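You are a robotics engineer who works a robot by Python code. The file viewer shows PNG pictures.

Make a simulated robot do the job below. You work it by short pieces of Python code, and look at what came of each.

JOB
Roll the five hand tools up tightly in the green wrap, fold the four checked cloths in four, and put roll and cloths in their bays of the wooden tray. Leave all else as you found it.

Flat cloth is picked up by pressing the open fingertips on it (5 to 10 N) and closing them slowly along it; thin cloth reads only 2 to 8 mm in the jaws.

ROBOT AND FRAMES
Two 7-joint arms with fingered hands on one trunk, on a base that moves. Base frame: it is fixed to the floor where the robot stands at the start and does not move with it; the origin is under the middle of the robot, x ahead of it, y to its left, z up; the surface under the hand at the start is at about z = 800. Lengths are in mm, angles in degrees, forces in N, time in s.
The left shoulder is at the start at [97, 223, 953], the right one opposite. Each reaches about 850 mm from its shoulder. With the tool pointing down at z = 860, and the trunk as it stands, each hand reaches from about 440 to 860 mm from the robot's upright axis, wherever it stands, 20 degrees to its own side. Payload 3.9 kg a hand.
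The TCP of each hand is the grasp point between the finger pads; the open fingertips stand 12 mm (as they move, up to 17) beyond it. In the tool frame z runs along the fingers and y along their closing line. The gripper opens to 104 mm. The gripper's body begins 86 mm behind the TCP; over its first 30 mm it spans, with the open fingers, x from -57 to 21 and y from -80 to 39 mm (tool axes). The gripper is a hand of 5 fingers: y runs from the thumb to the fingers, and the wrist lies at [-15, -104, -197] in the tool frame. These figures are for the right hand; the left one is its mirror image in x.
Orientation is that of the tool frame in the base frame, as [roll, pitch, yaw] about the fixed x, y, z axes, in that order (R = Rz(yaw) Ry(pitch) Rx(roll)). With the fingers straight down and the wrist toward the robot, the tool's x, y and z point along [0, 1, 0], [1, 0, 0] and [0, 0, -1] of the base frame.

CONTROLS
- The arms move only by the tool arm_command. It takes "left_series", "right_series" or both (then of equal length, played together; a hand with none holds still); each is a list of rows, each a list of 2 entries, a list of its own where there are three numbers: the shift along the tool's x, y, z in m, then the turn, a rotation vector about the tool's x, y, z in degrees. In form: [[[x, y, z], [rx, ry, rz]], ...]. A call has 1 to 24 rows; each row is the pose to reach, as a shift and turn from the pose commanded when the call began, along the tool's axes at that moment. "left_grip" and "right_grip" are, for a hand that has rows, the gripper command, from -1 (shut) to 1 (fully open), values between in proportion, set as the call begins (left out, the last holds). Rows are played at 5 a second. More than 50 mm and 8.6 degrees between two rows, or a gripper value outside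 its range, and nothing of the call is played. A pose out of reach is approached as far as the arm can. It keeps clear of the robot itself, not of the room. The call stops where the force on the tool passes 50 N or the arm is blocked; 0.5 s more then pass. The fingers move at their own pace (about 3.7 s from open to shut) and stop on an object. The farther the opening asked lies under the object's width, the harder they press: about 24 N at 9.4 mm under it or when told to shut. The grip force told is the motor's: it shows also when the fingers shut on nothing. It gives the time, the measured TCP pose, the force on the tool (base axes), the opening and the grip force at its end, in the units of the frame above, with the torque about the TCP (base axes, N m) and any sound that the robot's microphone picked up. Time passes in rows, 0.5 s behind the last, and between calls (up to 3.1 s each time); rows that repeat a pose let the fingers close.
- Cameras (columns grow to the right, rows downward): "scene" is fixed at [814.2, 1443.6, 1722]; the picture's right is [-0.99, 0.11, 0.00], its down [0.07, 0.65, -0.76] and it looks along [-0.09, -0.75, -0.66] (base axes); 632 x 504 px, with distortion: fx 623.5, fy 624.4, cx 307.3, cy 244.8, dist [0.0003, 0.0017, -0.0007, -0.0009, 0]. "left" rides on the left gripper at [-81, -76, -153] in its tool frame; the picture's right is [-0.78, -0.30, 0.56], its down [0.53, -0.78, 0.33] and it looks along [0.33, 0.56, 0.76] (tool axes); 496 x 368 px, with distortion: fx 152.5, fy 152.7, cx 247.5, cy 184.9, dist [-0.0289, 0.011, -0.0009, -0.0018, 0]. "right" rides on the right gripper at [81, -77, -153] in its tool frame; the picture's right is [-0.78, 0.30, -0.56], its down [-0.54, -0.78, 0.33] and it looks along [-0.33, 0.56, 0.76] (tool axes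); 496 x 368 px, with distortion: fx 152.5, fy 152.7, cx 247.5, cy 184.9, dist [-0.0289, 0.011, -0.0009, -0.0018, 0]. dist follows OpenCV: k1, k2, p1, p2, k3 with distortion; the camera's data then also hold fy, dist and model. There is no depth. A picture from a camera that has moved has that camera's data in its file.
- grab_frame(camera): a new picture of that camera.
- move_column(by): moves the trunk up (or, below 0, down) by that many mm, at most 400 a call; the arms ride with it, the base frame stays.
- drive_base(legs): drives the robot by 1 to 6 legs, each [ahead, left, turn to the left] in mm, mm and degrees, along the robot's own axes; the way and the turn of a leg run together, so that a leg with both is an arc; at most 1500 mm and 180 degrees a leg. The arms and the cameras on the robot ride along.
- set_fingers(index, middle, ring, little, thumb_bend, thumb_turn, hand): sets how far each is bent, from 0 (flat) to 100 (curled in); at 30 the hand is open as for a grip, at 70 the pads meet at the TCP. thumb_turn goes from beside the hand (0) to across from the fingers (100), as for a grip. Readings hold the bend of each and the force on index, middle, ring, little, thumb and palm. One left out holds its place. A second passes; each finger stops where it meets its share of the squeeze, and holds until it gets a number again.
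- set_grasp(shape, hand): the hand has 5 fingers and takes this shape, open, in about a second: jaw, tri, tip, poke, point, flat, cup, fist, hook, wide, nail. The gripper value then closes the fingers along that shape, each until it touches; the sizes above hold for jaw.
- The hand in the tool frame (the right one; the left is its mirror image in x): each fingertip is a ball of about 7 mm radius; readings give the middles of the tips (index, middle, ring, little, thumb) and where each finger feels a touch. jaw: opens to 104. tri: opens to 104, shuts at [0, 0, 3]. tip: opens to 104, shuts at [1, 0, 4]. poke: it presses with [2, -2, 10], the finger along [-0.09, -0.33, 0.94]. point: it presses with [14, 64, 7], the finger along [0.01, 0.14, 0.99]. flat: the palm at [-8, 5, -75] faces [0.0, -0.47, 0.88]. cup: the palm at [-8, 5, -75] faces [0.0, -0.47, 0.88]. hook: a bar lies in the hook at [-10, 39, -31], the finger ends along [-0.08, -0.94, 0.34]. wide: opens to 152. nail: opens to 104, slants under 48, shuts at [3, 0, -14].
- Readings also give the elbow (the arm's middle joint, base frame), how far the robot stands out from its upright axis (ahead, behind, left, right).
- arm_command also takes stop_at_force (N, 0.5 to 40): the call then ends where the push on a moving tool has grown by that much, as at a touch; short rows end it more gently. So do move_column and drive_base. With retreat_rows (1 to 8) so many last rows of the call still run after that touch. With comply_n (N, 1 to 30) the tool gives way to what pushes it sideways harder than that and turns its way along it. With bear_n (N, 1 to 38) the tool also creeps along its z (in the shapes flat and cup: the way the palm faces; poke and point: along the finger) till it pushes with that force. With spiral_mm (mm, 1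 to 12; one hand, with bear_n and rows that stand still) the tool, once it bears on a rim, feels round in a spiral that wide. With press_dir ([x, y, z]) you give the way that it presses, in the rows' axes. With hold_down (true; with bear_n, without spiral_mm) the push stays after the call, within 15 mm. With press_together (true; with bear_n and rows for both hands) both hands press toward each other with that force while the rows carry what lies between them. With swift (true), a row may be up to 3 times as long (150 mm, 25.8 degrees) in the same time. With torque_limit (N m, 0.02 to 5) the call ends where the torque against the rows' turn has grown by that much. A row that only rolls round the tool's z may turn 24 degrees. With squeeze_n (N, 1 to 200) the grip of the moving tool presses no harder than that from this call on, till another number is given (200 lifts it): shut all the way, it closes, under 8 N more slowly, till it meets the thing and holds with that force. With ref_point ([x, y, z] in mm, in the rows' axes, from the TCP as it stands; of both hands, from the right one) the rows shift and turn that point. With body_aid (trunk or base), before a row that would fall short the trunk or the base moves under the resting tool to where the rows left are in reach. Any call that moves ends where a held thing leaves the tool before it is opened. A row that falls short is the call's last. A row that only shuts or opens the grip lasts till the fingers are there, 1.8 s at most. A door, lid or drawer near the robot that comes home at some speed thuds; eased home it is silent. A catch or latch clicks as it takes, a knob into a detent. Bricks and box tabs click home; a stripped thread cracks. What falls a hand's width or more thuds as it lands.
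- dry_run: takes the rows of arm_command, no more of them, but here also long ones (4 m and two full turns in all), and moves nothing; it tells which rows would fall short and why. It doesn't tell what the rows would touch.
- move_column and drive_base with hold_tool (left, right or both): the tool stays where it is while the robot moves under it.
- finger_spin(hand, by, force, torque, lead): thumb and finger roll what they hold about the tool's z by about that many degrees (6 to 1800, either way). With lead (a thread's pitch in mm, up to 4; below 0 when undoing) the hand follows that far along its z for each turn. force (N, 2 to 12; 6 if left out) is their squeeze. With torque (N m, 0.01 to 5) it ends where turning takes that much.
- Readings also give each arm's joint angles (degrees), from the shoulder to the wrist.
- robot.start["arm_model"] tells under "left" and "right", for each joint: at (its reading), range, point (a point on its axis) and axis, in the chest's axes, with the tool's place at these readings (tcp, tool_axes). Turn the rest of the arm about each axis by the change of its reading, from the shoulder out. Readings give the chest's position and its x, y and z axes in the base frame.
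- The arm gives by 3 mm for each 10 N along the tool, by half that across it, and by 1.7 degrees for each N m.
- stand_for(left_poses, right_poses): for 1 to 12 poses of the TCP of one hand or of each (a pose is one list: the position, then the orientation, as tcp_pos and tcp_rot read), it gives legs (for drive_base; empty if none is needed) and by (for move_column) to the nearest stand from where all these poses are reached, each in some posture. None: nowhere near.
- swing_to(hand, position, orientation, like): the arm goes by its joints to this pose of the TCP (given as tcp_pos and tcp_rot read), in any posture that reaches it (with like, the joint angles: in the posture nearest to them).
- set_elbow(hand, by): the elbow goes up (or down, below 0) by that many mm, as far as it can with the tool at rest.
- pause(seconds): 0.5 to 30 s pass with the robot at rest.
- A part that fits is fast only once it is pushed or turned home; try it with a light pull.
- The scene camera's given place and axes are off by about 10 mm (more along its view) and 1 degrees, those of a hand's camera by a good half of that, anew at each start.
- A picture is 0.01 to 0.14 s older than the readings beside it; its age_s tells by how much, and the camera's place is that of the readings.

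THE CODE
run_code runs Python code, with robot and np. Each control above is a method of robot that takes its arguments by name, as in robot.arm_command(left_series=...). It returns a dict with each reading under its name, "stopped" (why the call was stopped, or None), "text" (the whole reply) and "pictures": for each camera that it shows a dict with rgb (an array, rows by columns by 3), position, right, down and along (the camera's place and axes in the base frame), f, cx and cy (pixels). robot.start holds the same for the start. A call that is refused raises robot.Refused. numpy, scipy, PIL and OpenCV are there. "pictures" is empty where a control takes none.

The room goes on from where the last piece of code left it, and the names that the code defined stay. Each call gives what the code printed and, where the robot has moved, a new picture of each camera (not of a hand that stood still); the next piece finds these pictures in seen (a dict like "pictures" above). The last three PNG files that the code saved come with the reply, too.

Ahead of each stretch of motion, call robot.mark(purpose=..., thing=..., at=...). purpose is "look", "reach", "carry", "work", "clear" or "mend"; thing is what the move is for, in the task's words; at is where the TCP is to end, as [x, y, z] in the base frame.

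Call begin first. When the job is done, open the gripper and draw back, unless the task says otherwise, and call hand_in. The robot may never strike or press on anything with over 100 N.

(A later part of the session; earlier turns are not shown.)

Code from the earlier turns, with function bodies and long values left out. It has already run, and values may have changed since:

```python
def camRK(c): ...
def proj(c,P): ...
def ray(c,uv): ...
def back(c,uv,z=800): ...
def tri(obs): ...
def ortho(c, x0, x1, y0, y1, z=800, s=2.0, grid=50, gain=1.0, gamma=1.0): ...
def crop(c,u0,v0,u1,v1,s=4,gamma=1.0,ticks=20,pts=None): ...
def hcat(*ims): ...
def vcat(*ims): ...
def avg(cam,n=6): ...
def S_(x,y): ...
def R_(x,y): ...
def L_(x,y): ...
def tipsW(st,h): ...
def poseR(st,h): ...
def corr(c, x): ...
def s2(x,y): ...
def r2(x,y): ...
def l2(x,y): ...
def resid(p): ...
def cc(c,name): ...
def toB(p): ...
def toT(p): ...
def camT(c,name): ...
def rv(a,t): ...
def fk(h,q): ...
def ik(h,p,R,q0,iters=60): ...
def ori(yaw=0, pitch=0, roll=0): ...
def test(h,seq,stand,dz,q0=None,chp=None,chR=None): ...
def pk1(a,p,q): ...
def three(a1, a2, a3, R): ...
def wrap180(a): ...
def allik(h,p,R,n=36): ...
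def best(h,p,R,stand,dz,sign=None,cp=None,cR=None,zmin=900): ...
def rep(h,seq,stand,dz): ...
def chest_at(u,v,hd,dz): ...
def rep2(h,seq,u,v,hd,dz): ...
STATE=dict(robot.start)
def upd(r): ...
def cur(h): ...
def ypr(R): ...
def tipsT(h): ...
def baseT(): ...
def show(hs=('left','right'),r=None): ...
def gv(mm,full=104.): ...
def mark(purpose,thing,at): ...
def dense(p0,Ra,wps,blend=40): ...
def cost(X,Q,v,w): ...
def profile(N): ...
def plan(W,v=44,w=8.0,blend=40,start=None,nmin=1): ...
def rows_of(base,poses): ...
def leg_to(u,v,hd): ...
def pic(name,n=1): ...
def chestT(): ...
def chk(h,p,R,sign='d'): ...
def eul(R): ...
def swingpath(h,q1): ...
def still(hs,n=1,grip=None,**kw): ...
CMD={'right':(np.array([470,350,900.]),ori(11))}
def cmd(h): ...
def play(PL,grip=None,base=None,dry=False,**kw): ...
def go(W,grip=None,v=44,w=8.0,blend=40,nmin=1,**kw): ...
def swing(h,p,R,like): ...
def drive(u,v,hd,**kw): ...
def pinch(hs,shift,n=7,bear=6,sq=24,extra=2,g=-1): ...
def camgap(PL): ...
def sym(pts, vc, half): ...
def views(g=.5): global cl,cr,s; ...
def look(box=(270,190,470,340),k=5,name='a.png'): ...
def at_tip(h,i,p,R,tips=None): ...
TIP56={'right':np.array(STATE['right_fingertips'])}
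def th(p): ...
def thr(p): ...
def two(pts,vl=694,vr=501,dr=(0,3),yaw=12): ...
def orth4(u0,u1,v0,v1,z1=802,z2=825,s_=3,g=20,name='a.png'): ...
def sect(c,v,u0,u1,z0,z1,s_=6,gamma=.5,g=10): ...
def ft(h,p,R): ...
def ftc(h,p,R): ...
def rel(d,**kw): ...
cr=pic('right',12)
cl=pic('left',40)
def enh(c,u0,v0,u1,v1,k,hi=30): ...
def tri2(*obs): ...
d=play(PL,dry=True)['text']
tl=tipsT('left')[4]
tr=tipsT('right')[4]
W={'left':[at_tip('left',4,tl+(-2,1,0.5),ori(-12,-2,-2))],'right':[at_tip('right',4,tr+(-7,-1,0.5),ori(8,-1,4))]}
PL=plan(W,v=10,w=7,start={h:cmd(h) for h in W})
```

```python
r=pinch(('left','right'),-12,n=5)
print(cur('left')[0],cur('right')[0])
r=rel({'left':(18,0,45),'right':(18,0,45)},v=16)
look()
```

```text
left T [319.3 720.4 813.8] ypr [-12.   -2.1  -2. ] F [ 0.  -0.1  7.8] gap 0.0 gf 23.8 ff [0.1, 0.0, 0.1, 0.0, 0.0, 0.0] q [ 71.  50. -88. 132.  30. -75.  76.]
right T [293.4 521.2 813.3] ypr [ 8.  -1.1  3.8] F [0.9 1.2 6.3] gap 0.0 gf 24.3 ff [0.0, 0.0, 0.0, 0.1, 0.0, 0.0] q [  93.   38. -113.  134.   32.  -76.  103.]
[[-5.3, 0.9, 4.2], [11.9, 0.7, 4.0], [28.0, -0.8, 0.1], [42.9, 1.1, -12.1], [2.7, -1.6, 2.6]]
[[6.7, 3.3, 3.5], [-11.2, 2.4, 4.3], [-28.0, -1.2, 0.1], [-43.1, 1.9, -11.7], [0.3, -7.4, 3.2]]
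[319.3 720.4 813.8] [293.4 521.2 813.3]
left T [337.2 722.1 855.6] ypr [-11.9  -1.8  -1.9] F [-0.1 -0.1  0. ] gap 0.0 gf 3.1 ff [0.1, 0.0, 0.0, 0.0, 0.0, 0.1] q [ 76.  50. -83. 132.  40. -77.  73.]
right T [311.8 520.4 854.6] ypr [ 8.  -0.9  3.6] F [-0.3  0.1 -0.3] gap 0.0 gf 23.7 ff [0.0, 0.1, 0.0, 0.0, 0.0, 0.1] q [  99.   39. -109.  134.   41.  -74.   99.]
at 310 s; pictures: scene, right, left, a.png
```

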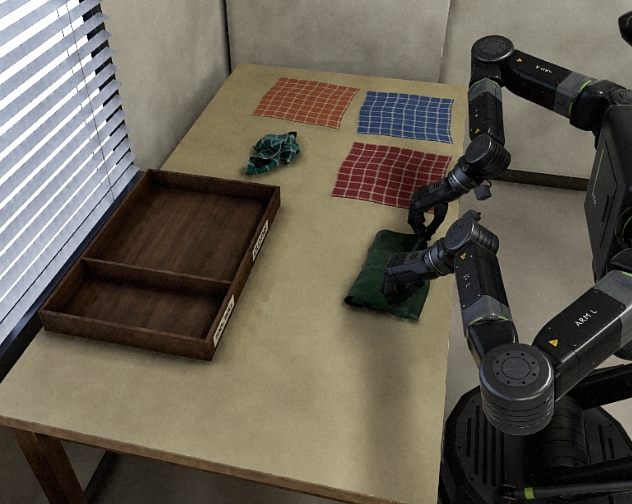

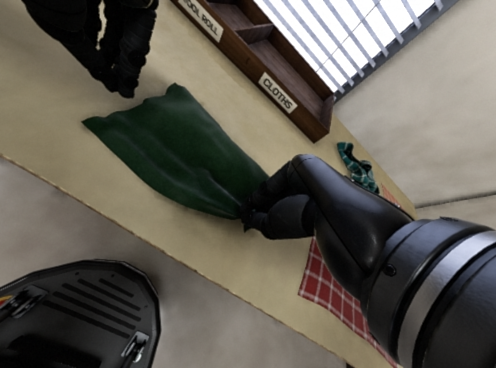

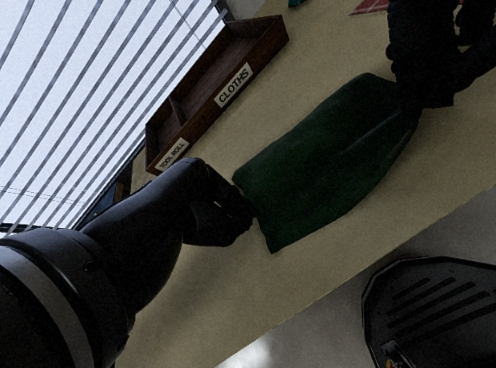

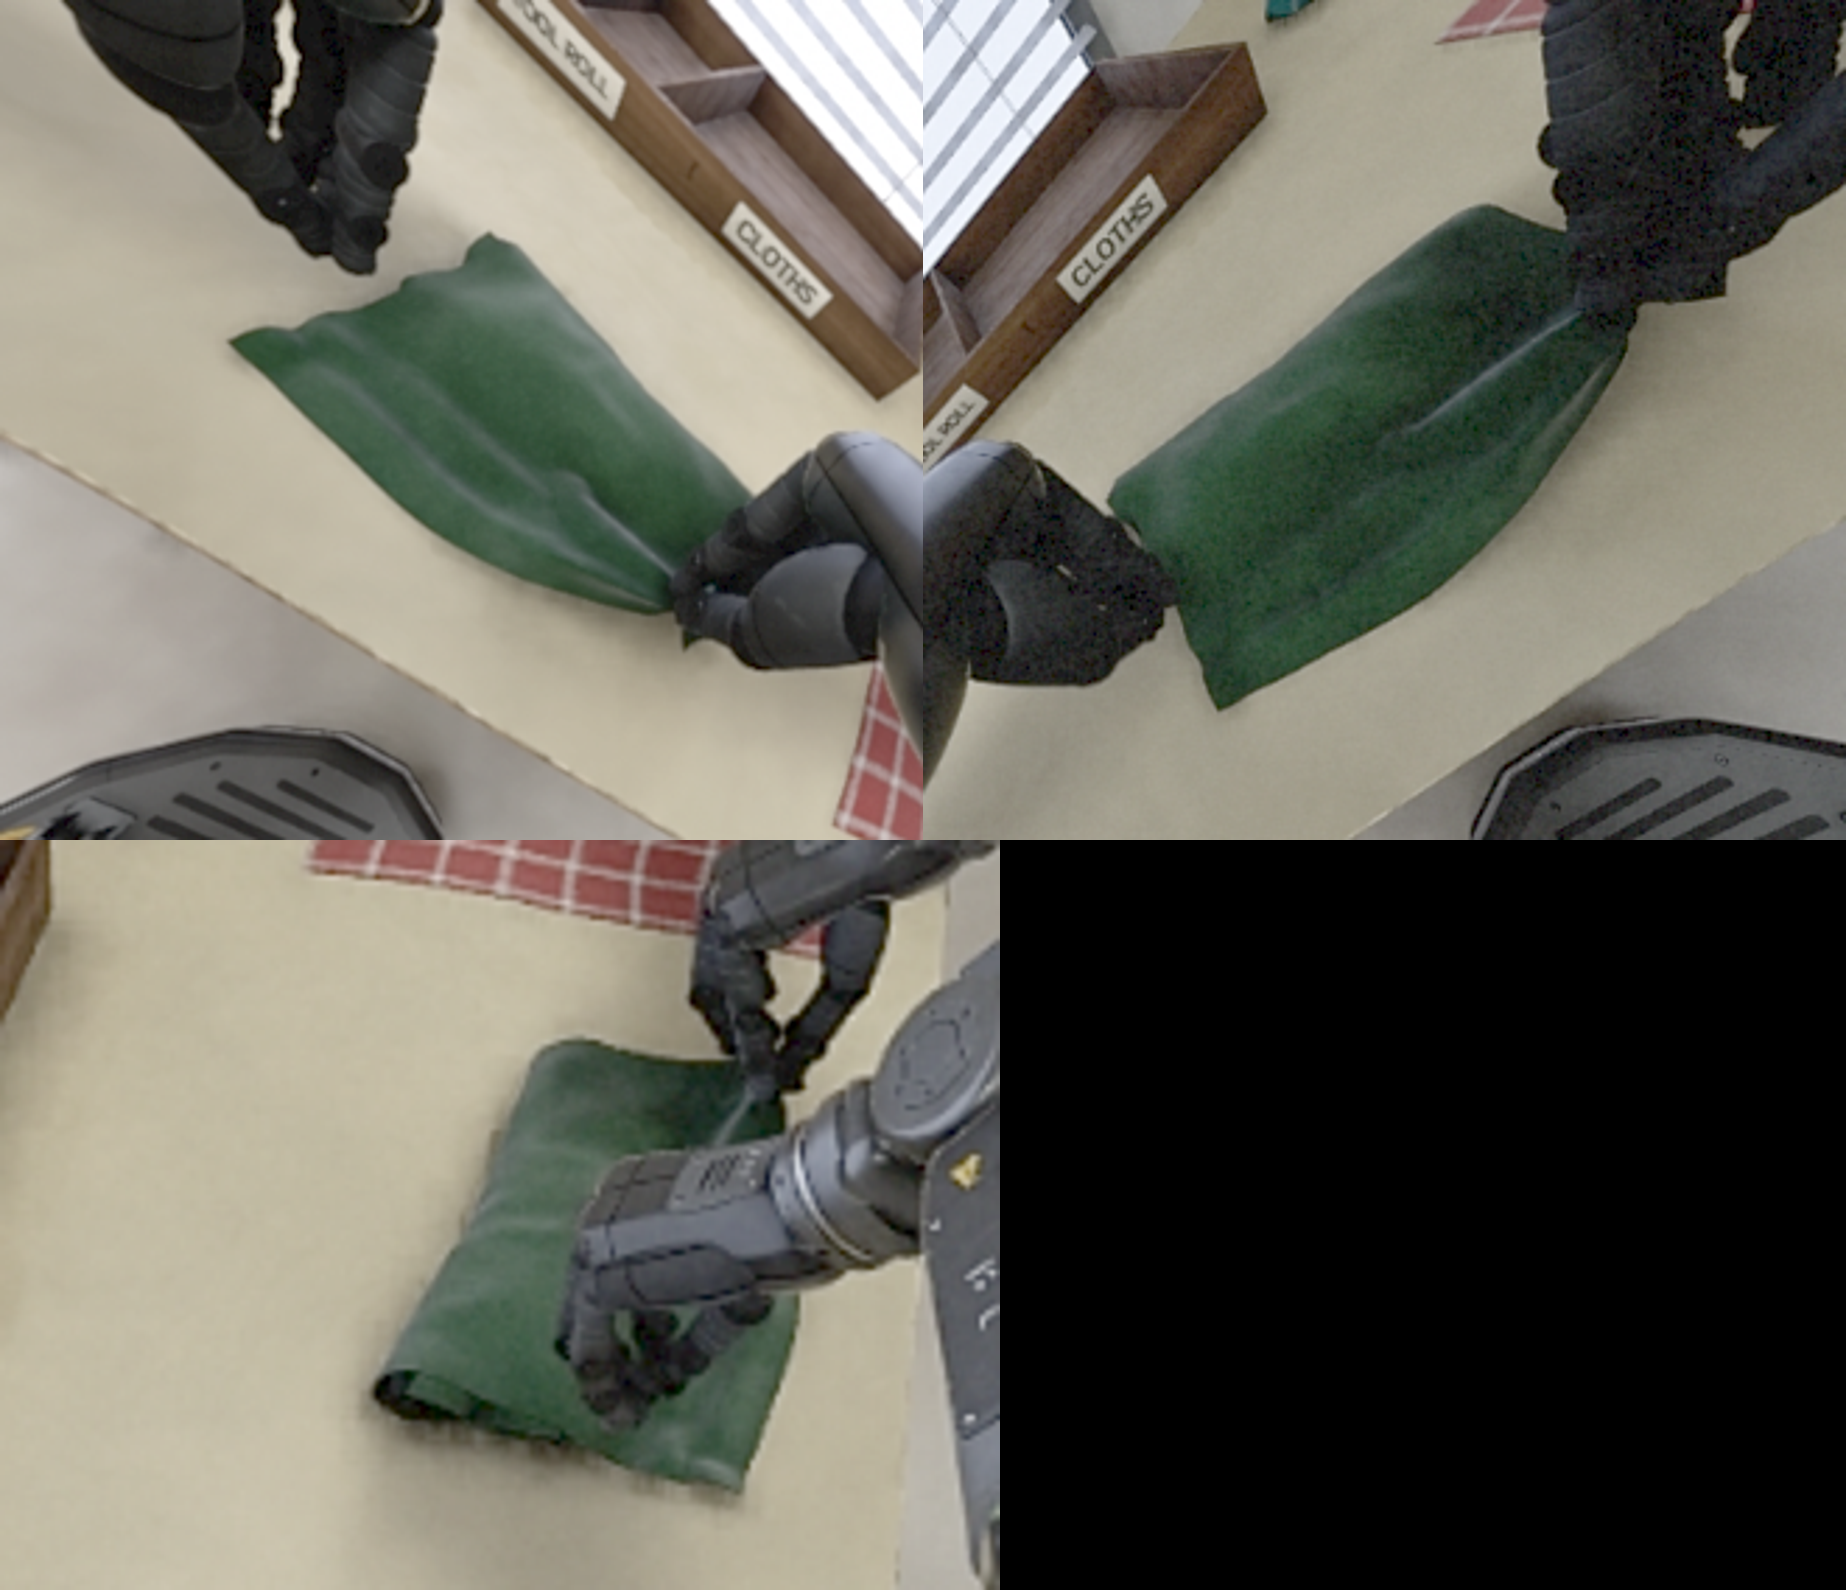

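```python
orth4(240,500,440,790,z1=803,z2=815,s_=2,name='a.png')
print(TIP56)
```

```text
{'right': array([[  5.9,  34.9,   3.8],
       [-11.6,  35.5,   4.2],
       [-27.9,  35.3,  -0.3],
       [-43.1,  37.2, -12.5],
       [  0.5, -36.2,   3.2]]), 'left': array([[ -5.9,  34.9,   3.8],
       [ 11.6,  35.5,   4.2],
       [ 27.9,  35.3,  -0.3],
       [ 43.1,  37.2, -12.5],
       [ -0.5, -36.2,   3.2]])}
at 310 s; pictures: a.png
```

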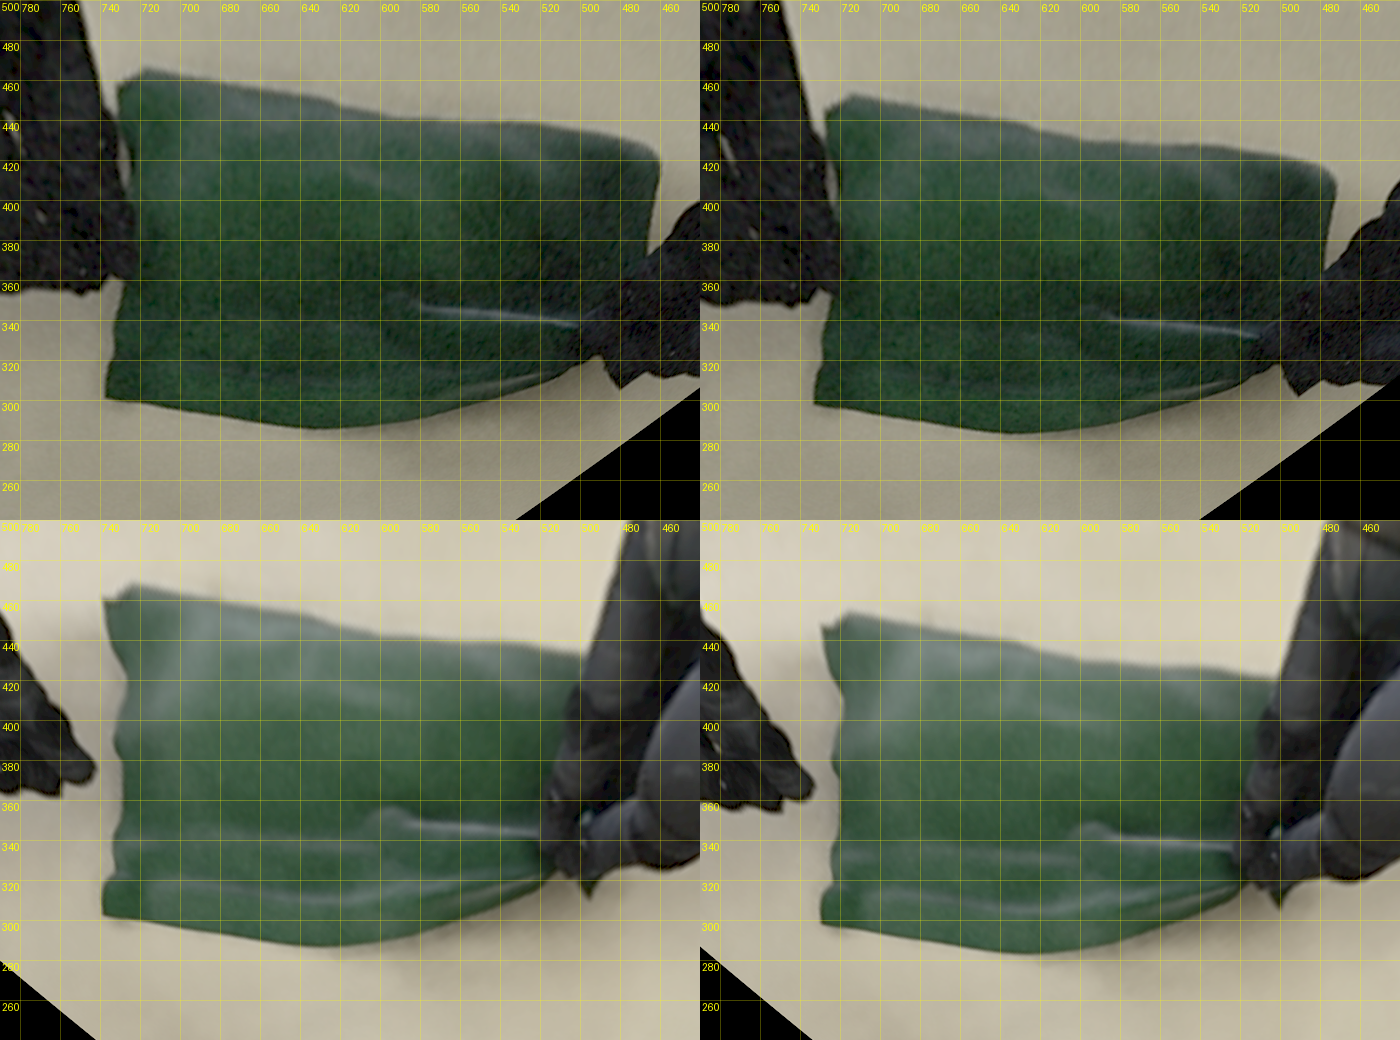

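```python
s=pic('scene',8)
im=crop(s,335,285,430,330,s=14,gamma=.45,ticks=0)
vcat(im,sect(s,733,280,480,790,850,s_=6,gamma=.45,g=20)).save('a.png')
```

```text
at 310 s; pictures: a.png
```

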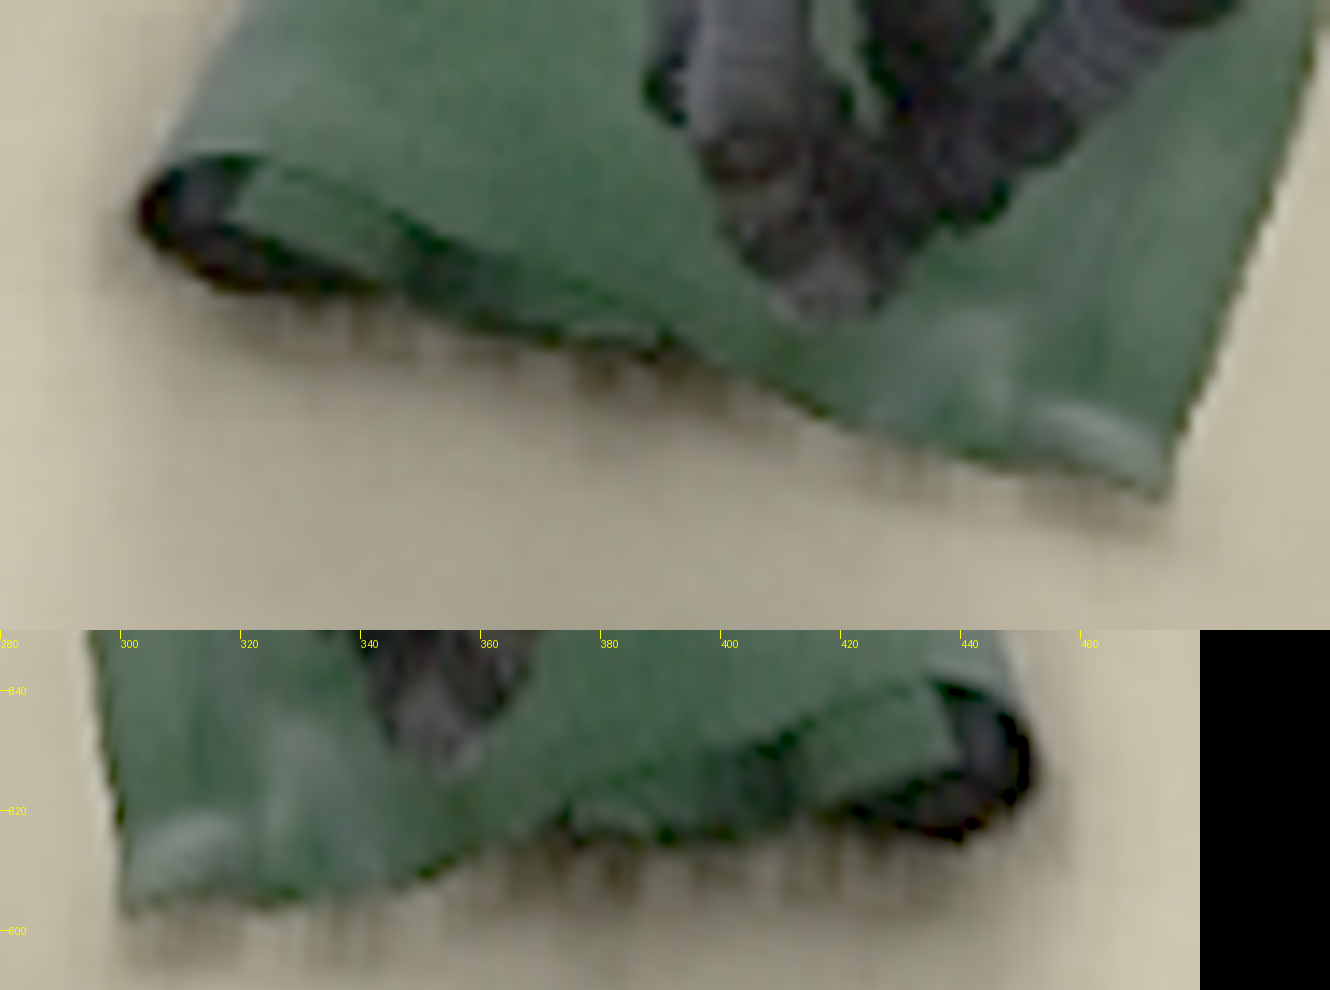

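```python
mark('mend','green wrap',(330,708,813))
Rl=ori(-10,-2,-1)
r=go({'left':[((332,712,835),Rl),((330,709,825),Rl)]},grip={'left':gv(37)},v=10,nmin=6)
r=go({'left':[((330,708,815),Rl)]},v=10)
r=still(('left',),3,bear_n=7); CMD.pop('left',None)
print(tipsT('left'))
r=pinch(('left',),-13,n=6,bear=7)
```

```text
left T [330.2 710.1 821.6] ypr [-9.7 -1.4 -1.4] F [ 0.3 -0.2  0.2] gap 36.8 gf 0.1 ff [0.0, 0.0, 0.1, 0.0, 0.0, 0.0] q [ 73.  46. -87. 130.  33. -79.  78.]
left T [329.5 709.3 813.7] ypr [-9.8 -1.5 -0.9] F [-0.2 -0.2  4.5] gap 36.8 gf 0.0 ff [0.0, 0.0, 0.0, 0.1, 0.1, 0.0] q [ 72.  46. -88. 130.  31. -79.  78.]
left T [329.6 708.8 812.8] ypr [-9.8 -1.5 -0.8] F [-0.3  0.5  4.9] gap 38.5 gf 0.0 ff [0.1, 0.0, 0.1, 0.1, 0.0, 0.0] q [ 72.  46. -88. 130.  31. -79.  78.]
[[355.  698.4 809.9]
 [356.6 715.  809.6]
 [359.9 730.6 813.6]
 [364.1 745.7 825.4]
 [303.5 713.2 809.7]]
left T [316.9 710.  813.5] ypr [-9.9 -1.7 -0.9] F [ 0.2 -0.5  7.2] gap 0.0 gf 24.2 ff [0.0, 0.1, 0.0, 0.1, 0.1, 0.0] q [ 71.  47. -88. 132.  30. -80.  79.]
[[-4.5, 1.0, 4.9], [12.4, 1.5, 3.7], [27.0, 0.2, 0.9], [43.2, 2.2, -11.9], [1.2, -10.2, 2.6]]
at 316 s; pictures: scene, left
```

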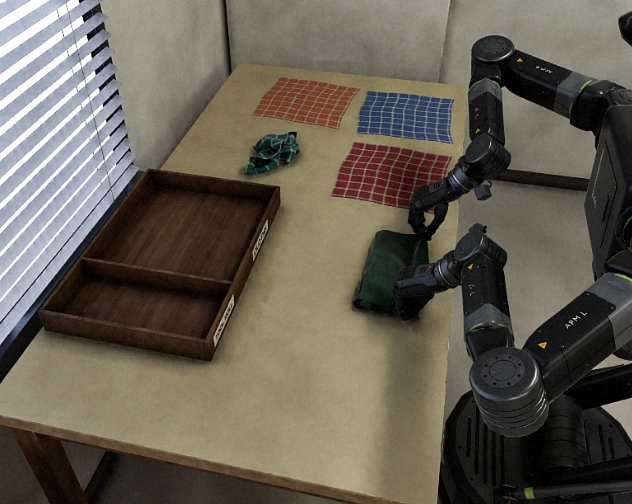

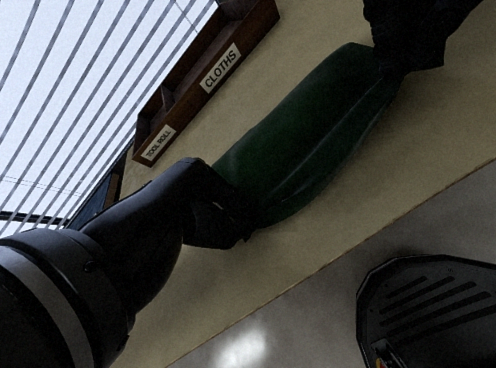

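```python
mark('mend','green wrap',(530,690,850))
Rl=ori(-12,0,-2); Rr=ori(10,0,3)
W={'left':[((350,707,875),Rl),((435,698,905),Rl),((530,688,860),Rl)],'right':[((335,517,880),Rr),((420,508,905),Rr),((518,498,860),Rr)]}
PL=plan(W,v=30,start={h:cmd(h) for h in W}); print(camgap(PL),len(PL['left']))
r=play(PL)
look()
```

```text
74.1719086333471 11
left T [530.6 689.4 855.4] ypr [-12.    0.2  -2. ] F [-0.  -0.2 -0.2] gap 0.0 gf 23.7 ff [0.0, 0.0, 0.1, 0.0, 0.0, 0.0] q [ 82.  29. -81.  84.  53. -63.  48.]
right T [518.4 497.1 854.9] ypr [10.1  0.3  3.1] F [-0.  -0.2 -0.4] gap 0.0 gf 24.2 ff [0.1, 0.1, 0.1, 0.1, 0.0, 0.0] q [  99.   31. -107.   88.   63.  -51.   62.]
at 318 s; pictures: scene, right, left, a.png
```

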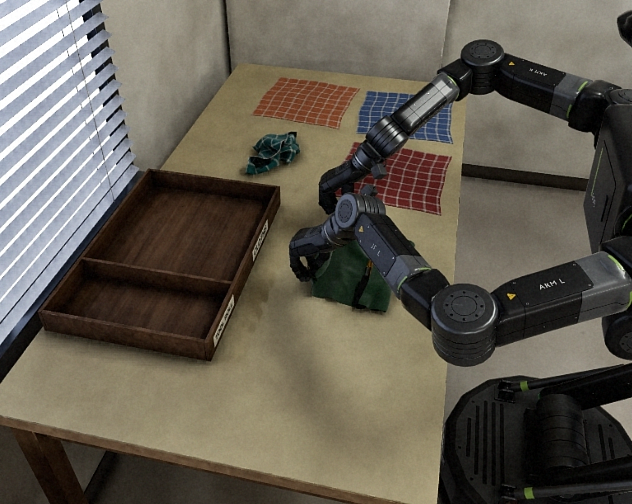

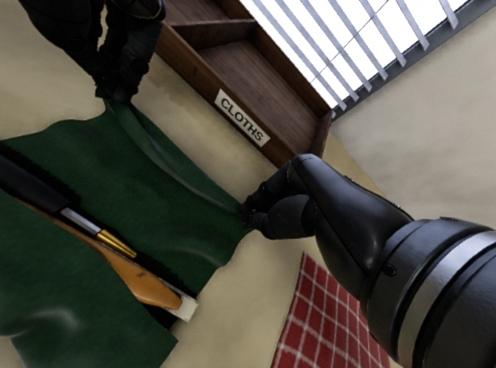

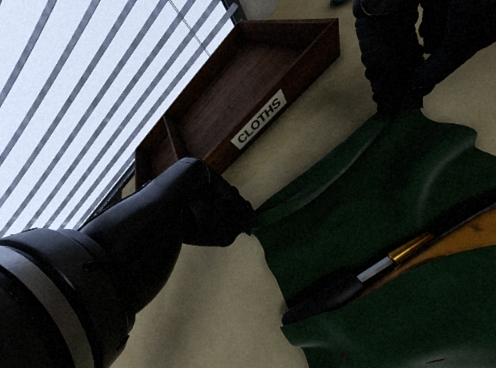

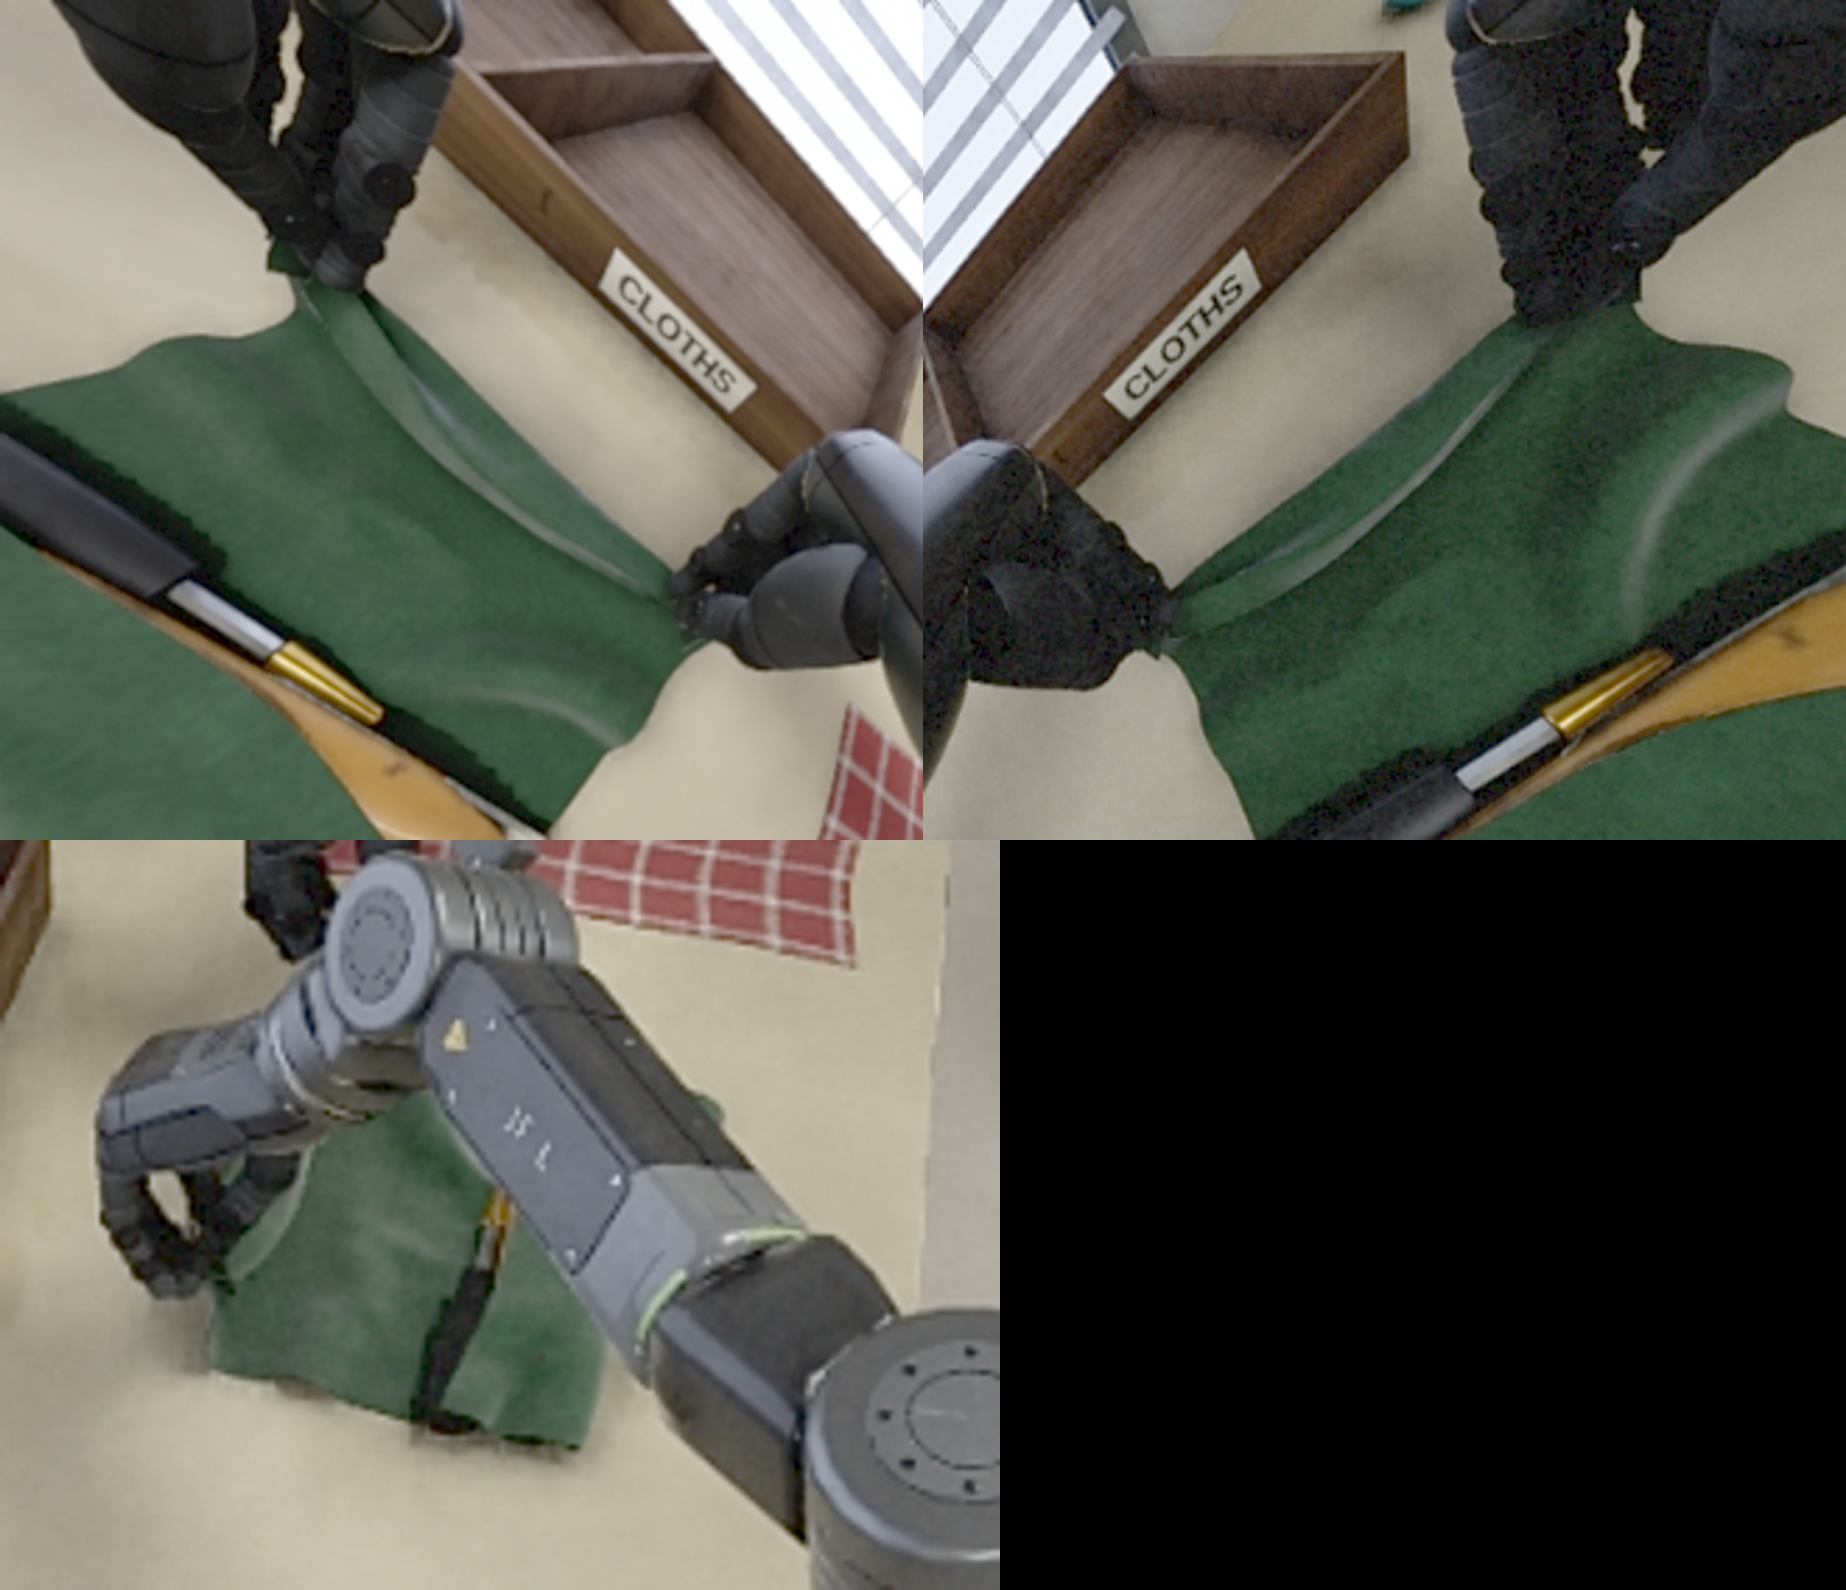

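```python
orth4(300,580,440,790,z1=803,z2=818,s_=2.2,name='a.png')
hcat(crop(cr,0,100,300,368,s=3,gamma=.5,ticks=0),crop(cl,196,100,496,368,s=3,gamma=.45,ticks=0)).save('b.png')
```

```text
at 318 s; pictures: a.png, b.png
```

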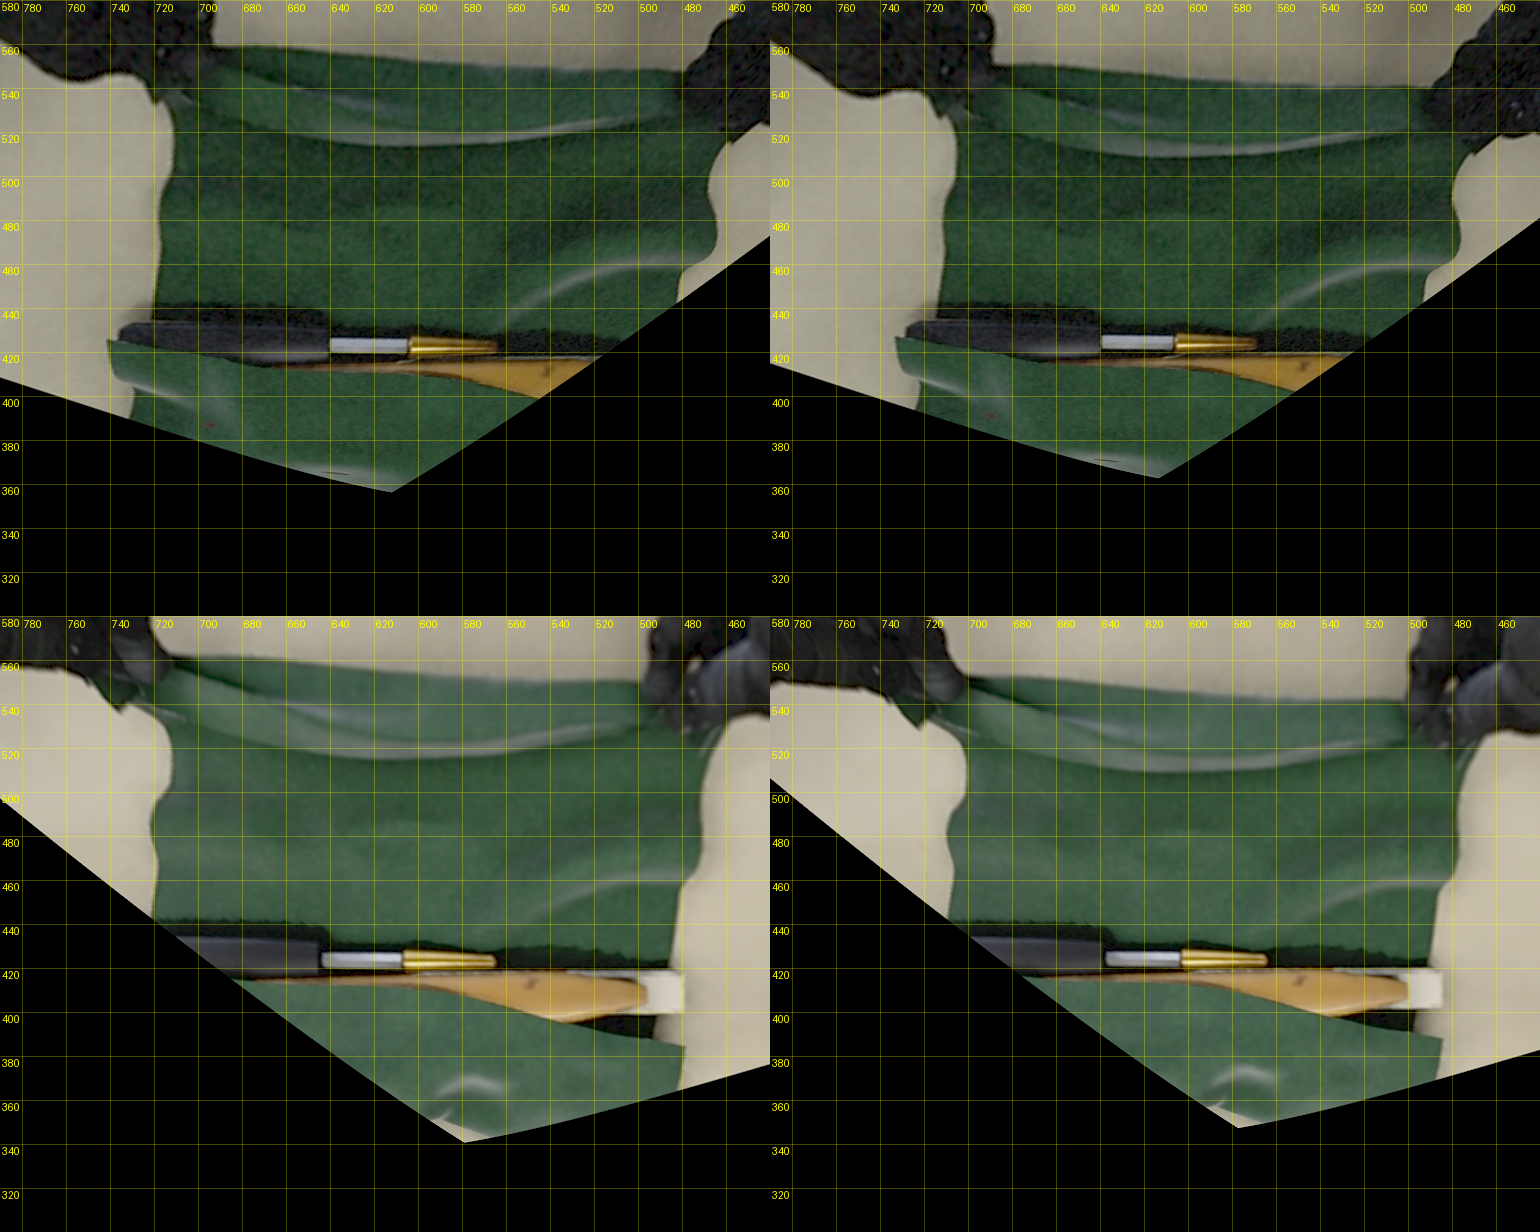

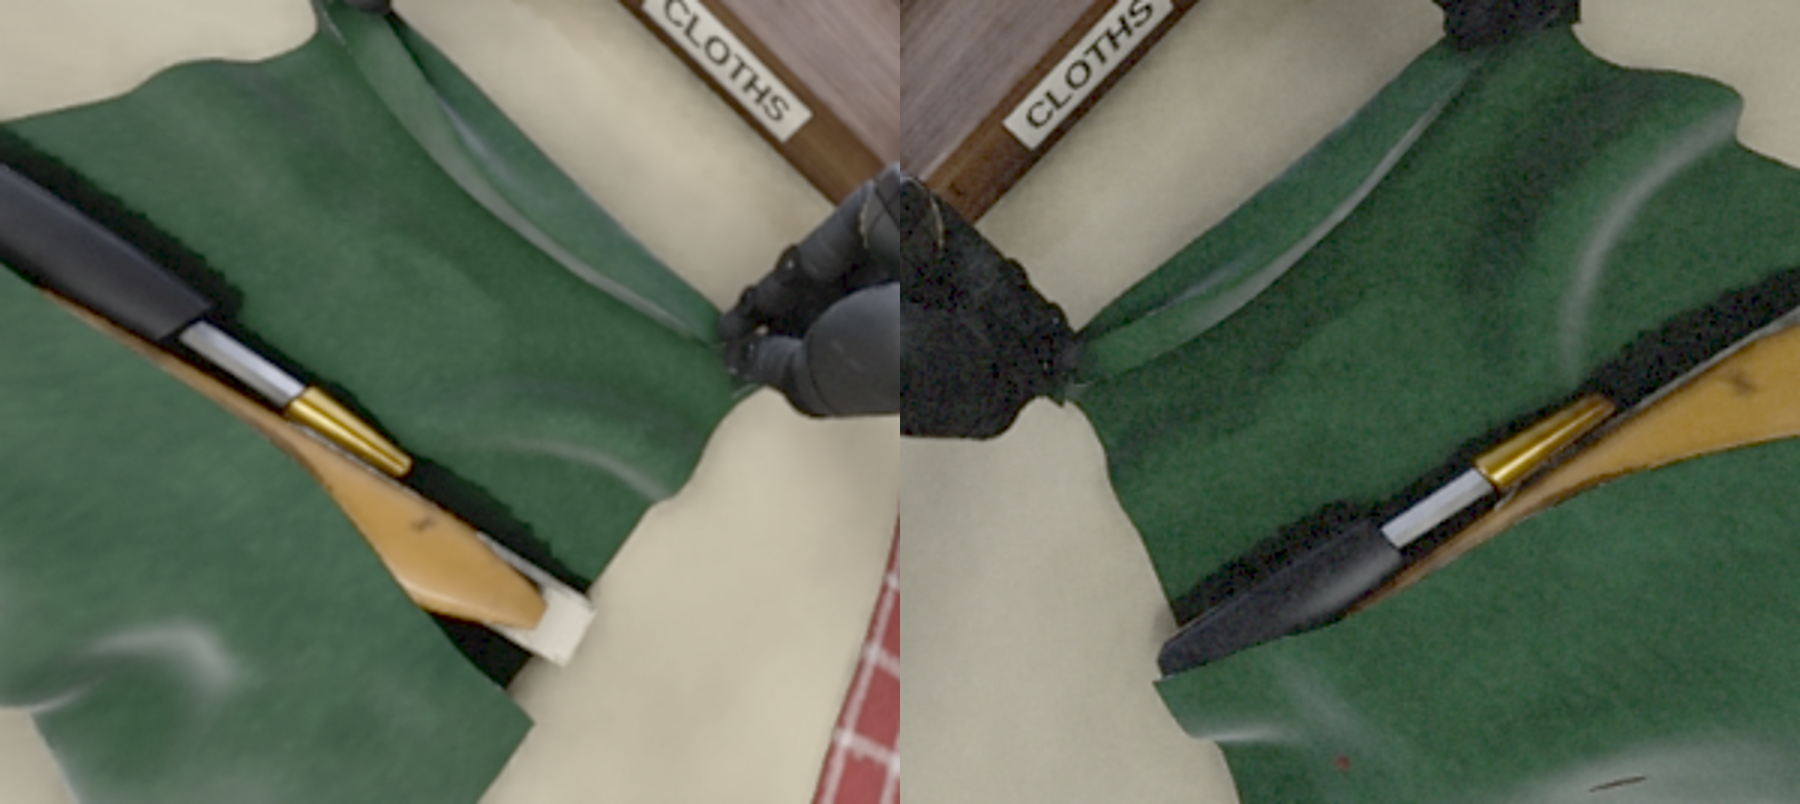

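```python
for n in ('T0','T1','T2'):
    o=globals()[n]; print(n,type(o),list(o.keys()) if isinstance(o,dict) else len(o))
import glob,os
print(sorted(glob.glob('*.png')))
```

```text
T0 <class 'dict'> ['scene', 'left', 'right']
T1 <class 'dict'> ['scene', 'left', 'right']
T2 <class 'dict'> ['scene', 'left', 'right']
['a.png', 'b.png', 'c.png', 'o1.png', 'o2.png', 'o3.png', 's.png']
at 318 s; pictures: none, as the robot has not moved
```

```python
ims=[]
for n in ('T1','T2'):
    o=globals()[n]
    row=[]
    for k in ('left','right'):
        try:
            row.append(ortho(o[k],240,660,380,1000,z=810,s=1.4,grid=50,gamma=.55))
        except Exception as e: print(n,k,e)
    ims.append(hcat(*row))
vcat(*ims).save('a.png')
```

```text
at 318 s; pictures: a.png
```

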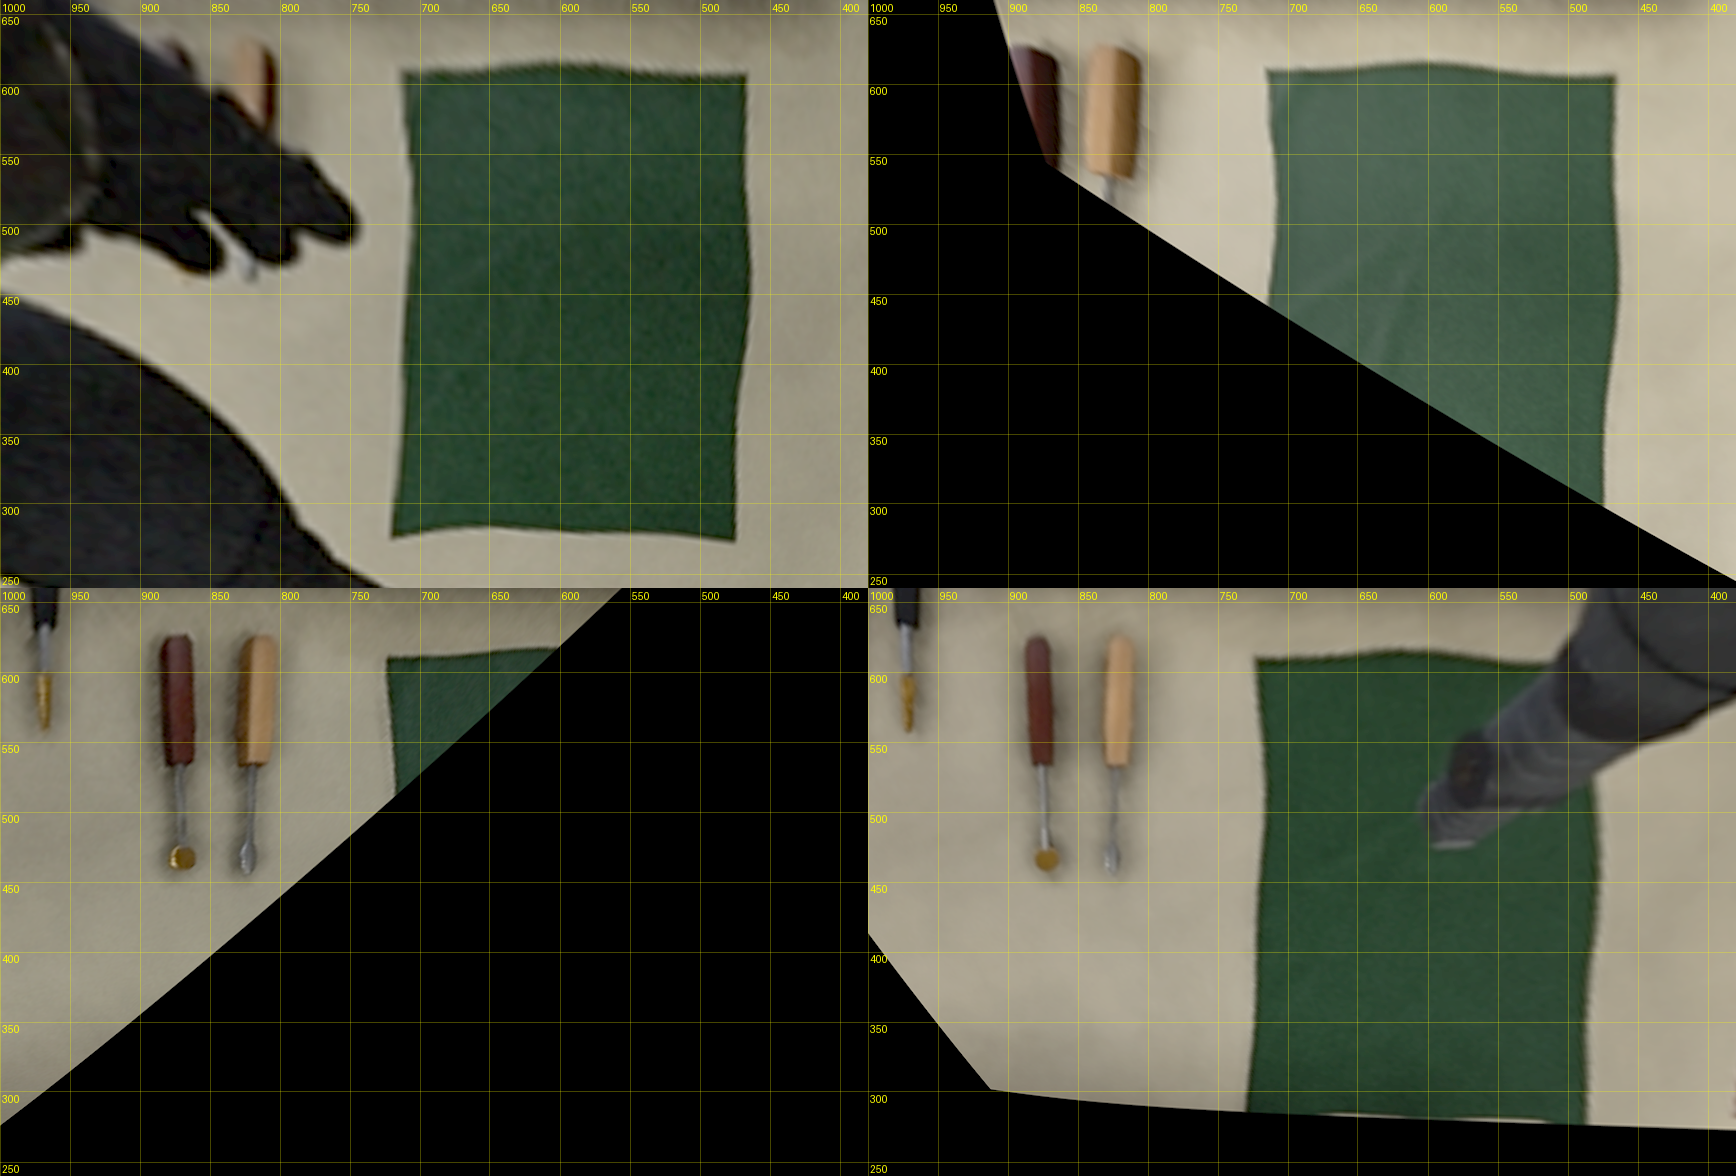

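```python
mark('mend','green wrap',(455,700,900))
W={'left':[((455,700,900),ori(-12,0,-2))],'right':[((440,510,900),ori(10,0,3))]}
r=go(W,v=25)
views(); orth4(300,520,450,780,z1=806,z2=820,s_=2.6,name='a.png')
vcat(hcat(crop(cr,40,80,320,368,s=3.2,gamma=.5,ticks=0),crop(cl,176,80,456,368,s=3.2,gamma=.45,ticks=0)),crop(s,300,220,440,330,s=7,gamma=.5,ticks=0)).save('b.png')
```

```text
left T [455.3 701.8 896.2] ypr [-11.9   0.   -2. ] F [ 0.  -0.1  0.2] gap 0.0 gf 24.2 ff [0.0, 0.0, 0.1, 0.1, 0.0, 0.0] q [ 84.  38. -79. 105.  53. -73.  57.]
right T [440.6 509.6 895.5] ypr [10.   0.2  3.1] F [ 0.2 -0.4 -0.3] gap 0.0 gf 23.8 ff [0.1, 0.0, 0.1, 0.1, 0.1, 0.0] q [ 104.   37. -106.  108.   59.  -60.   74.]
at 320 s; pictures: scene, right, left, a.png, b.png
```

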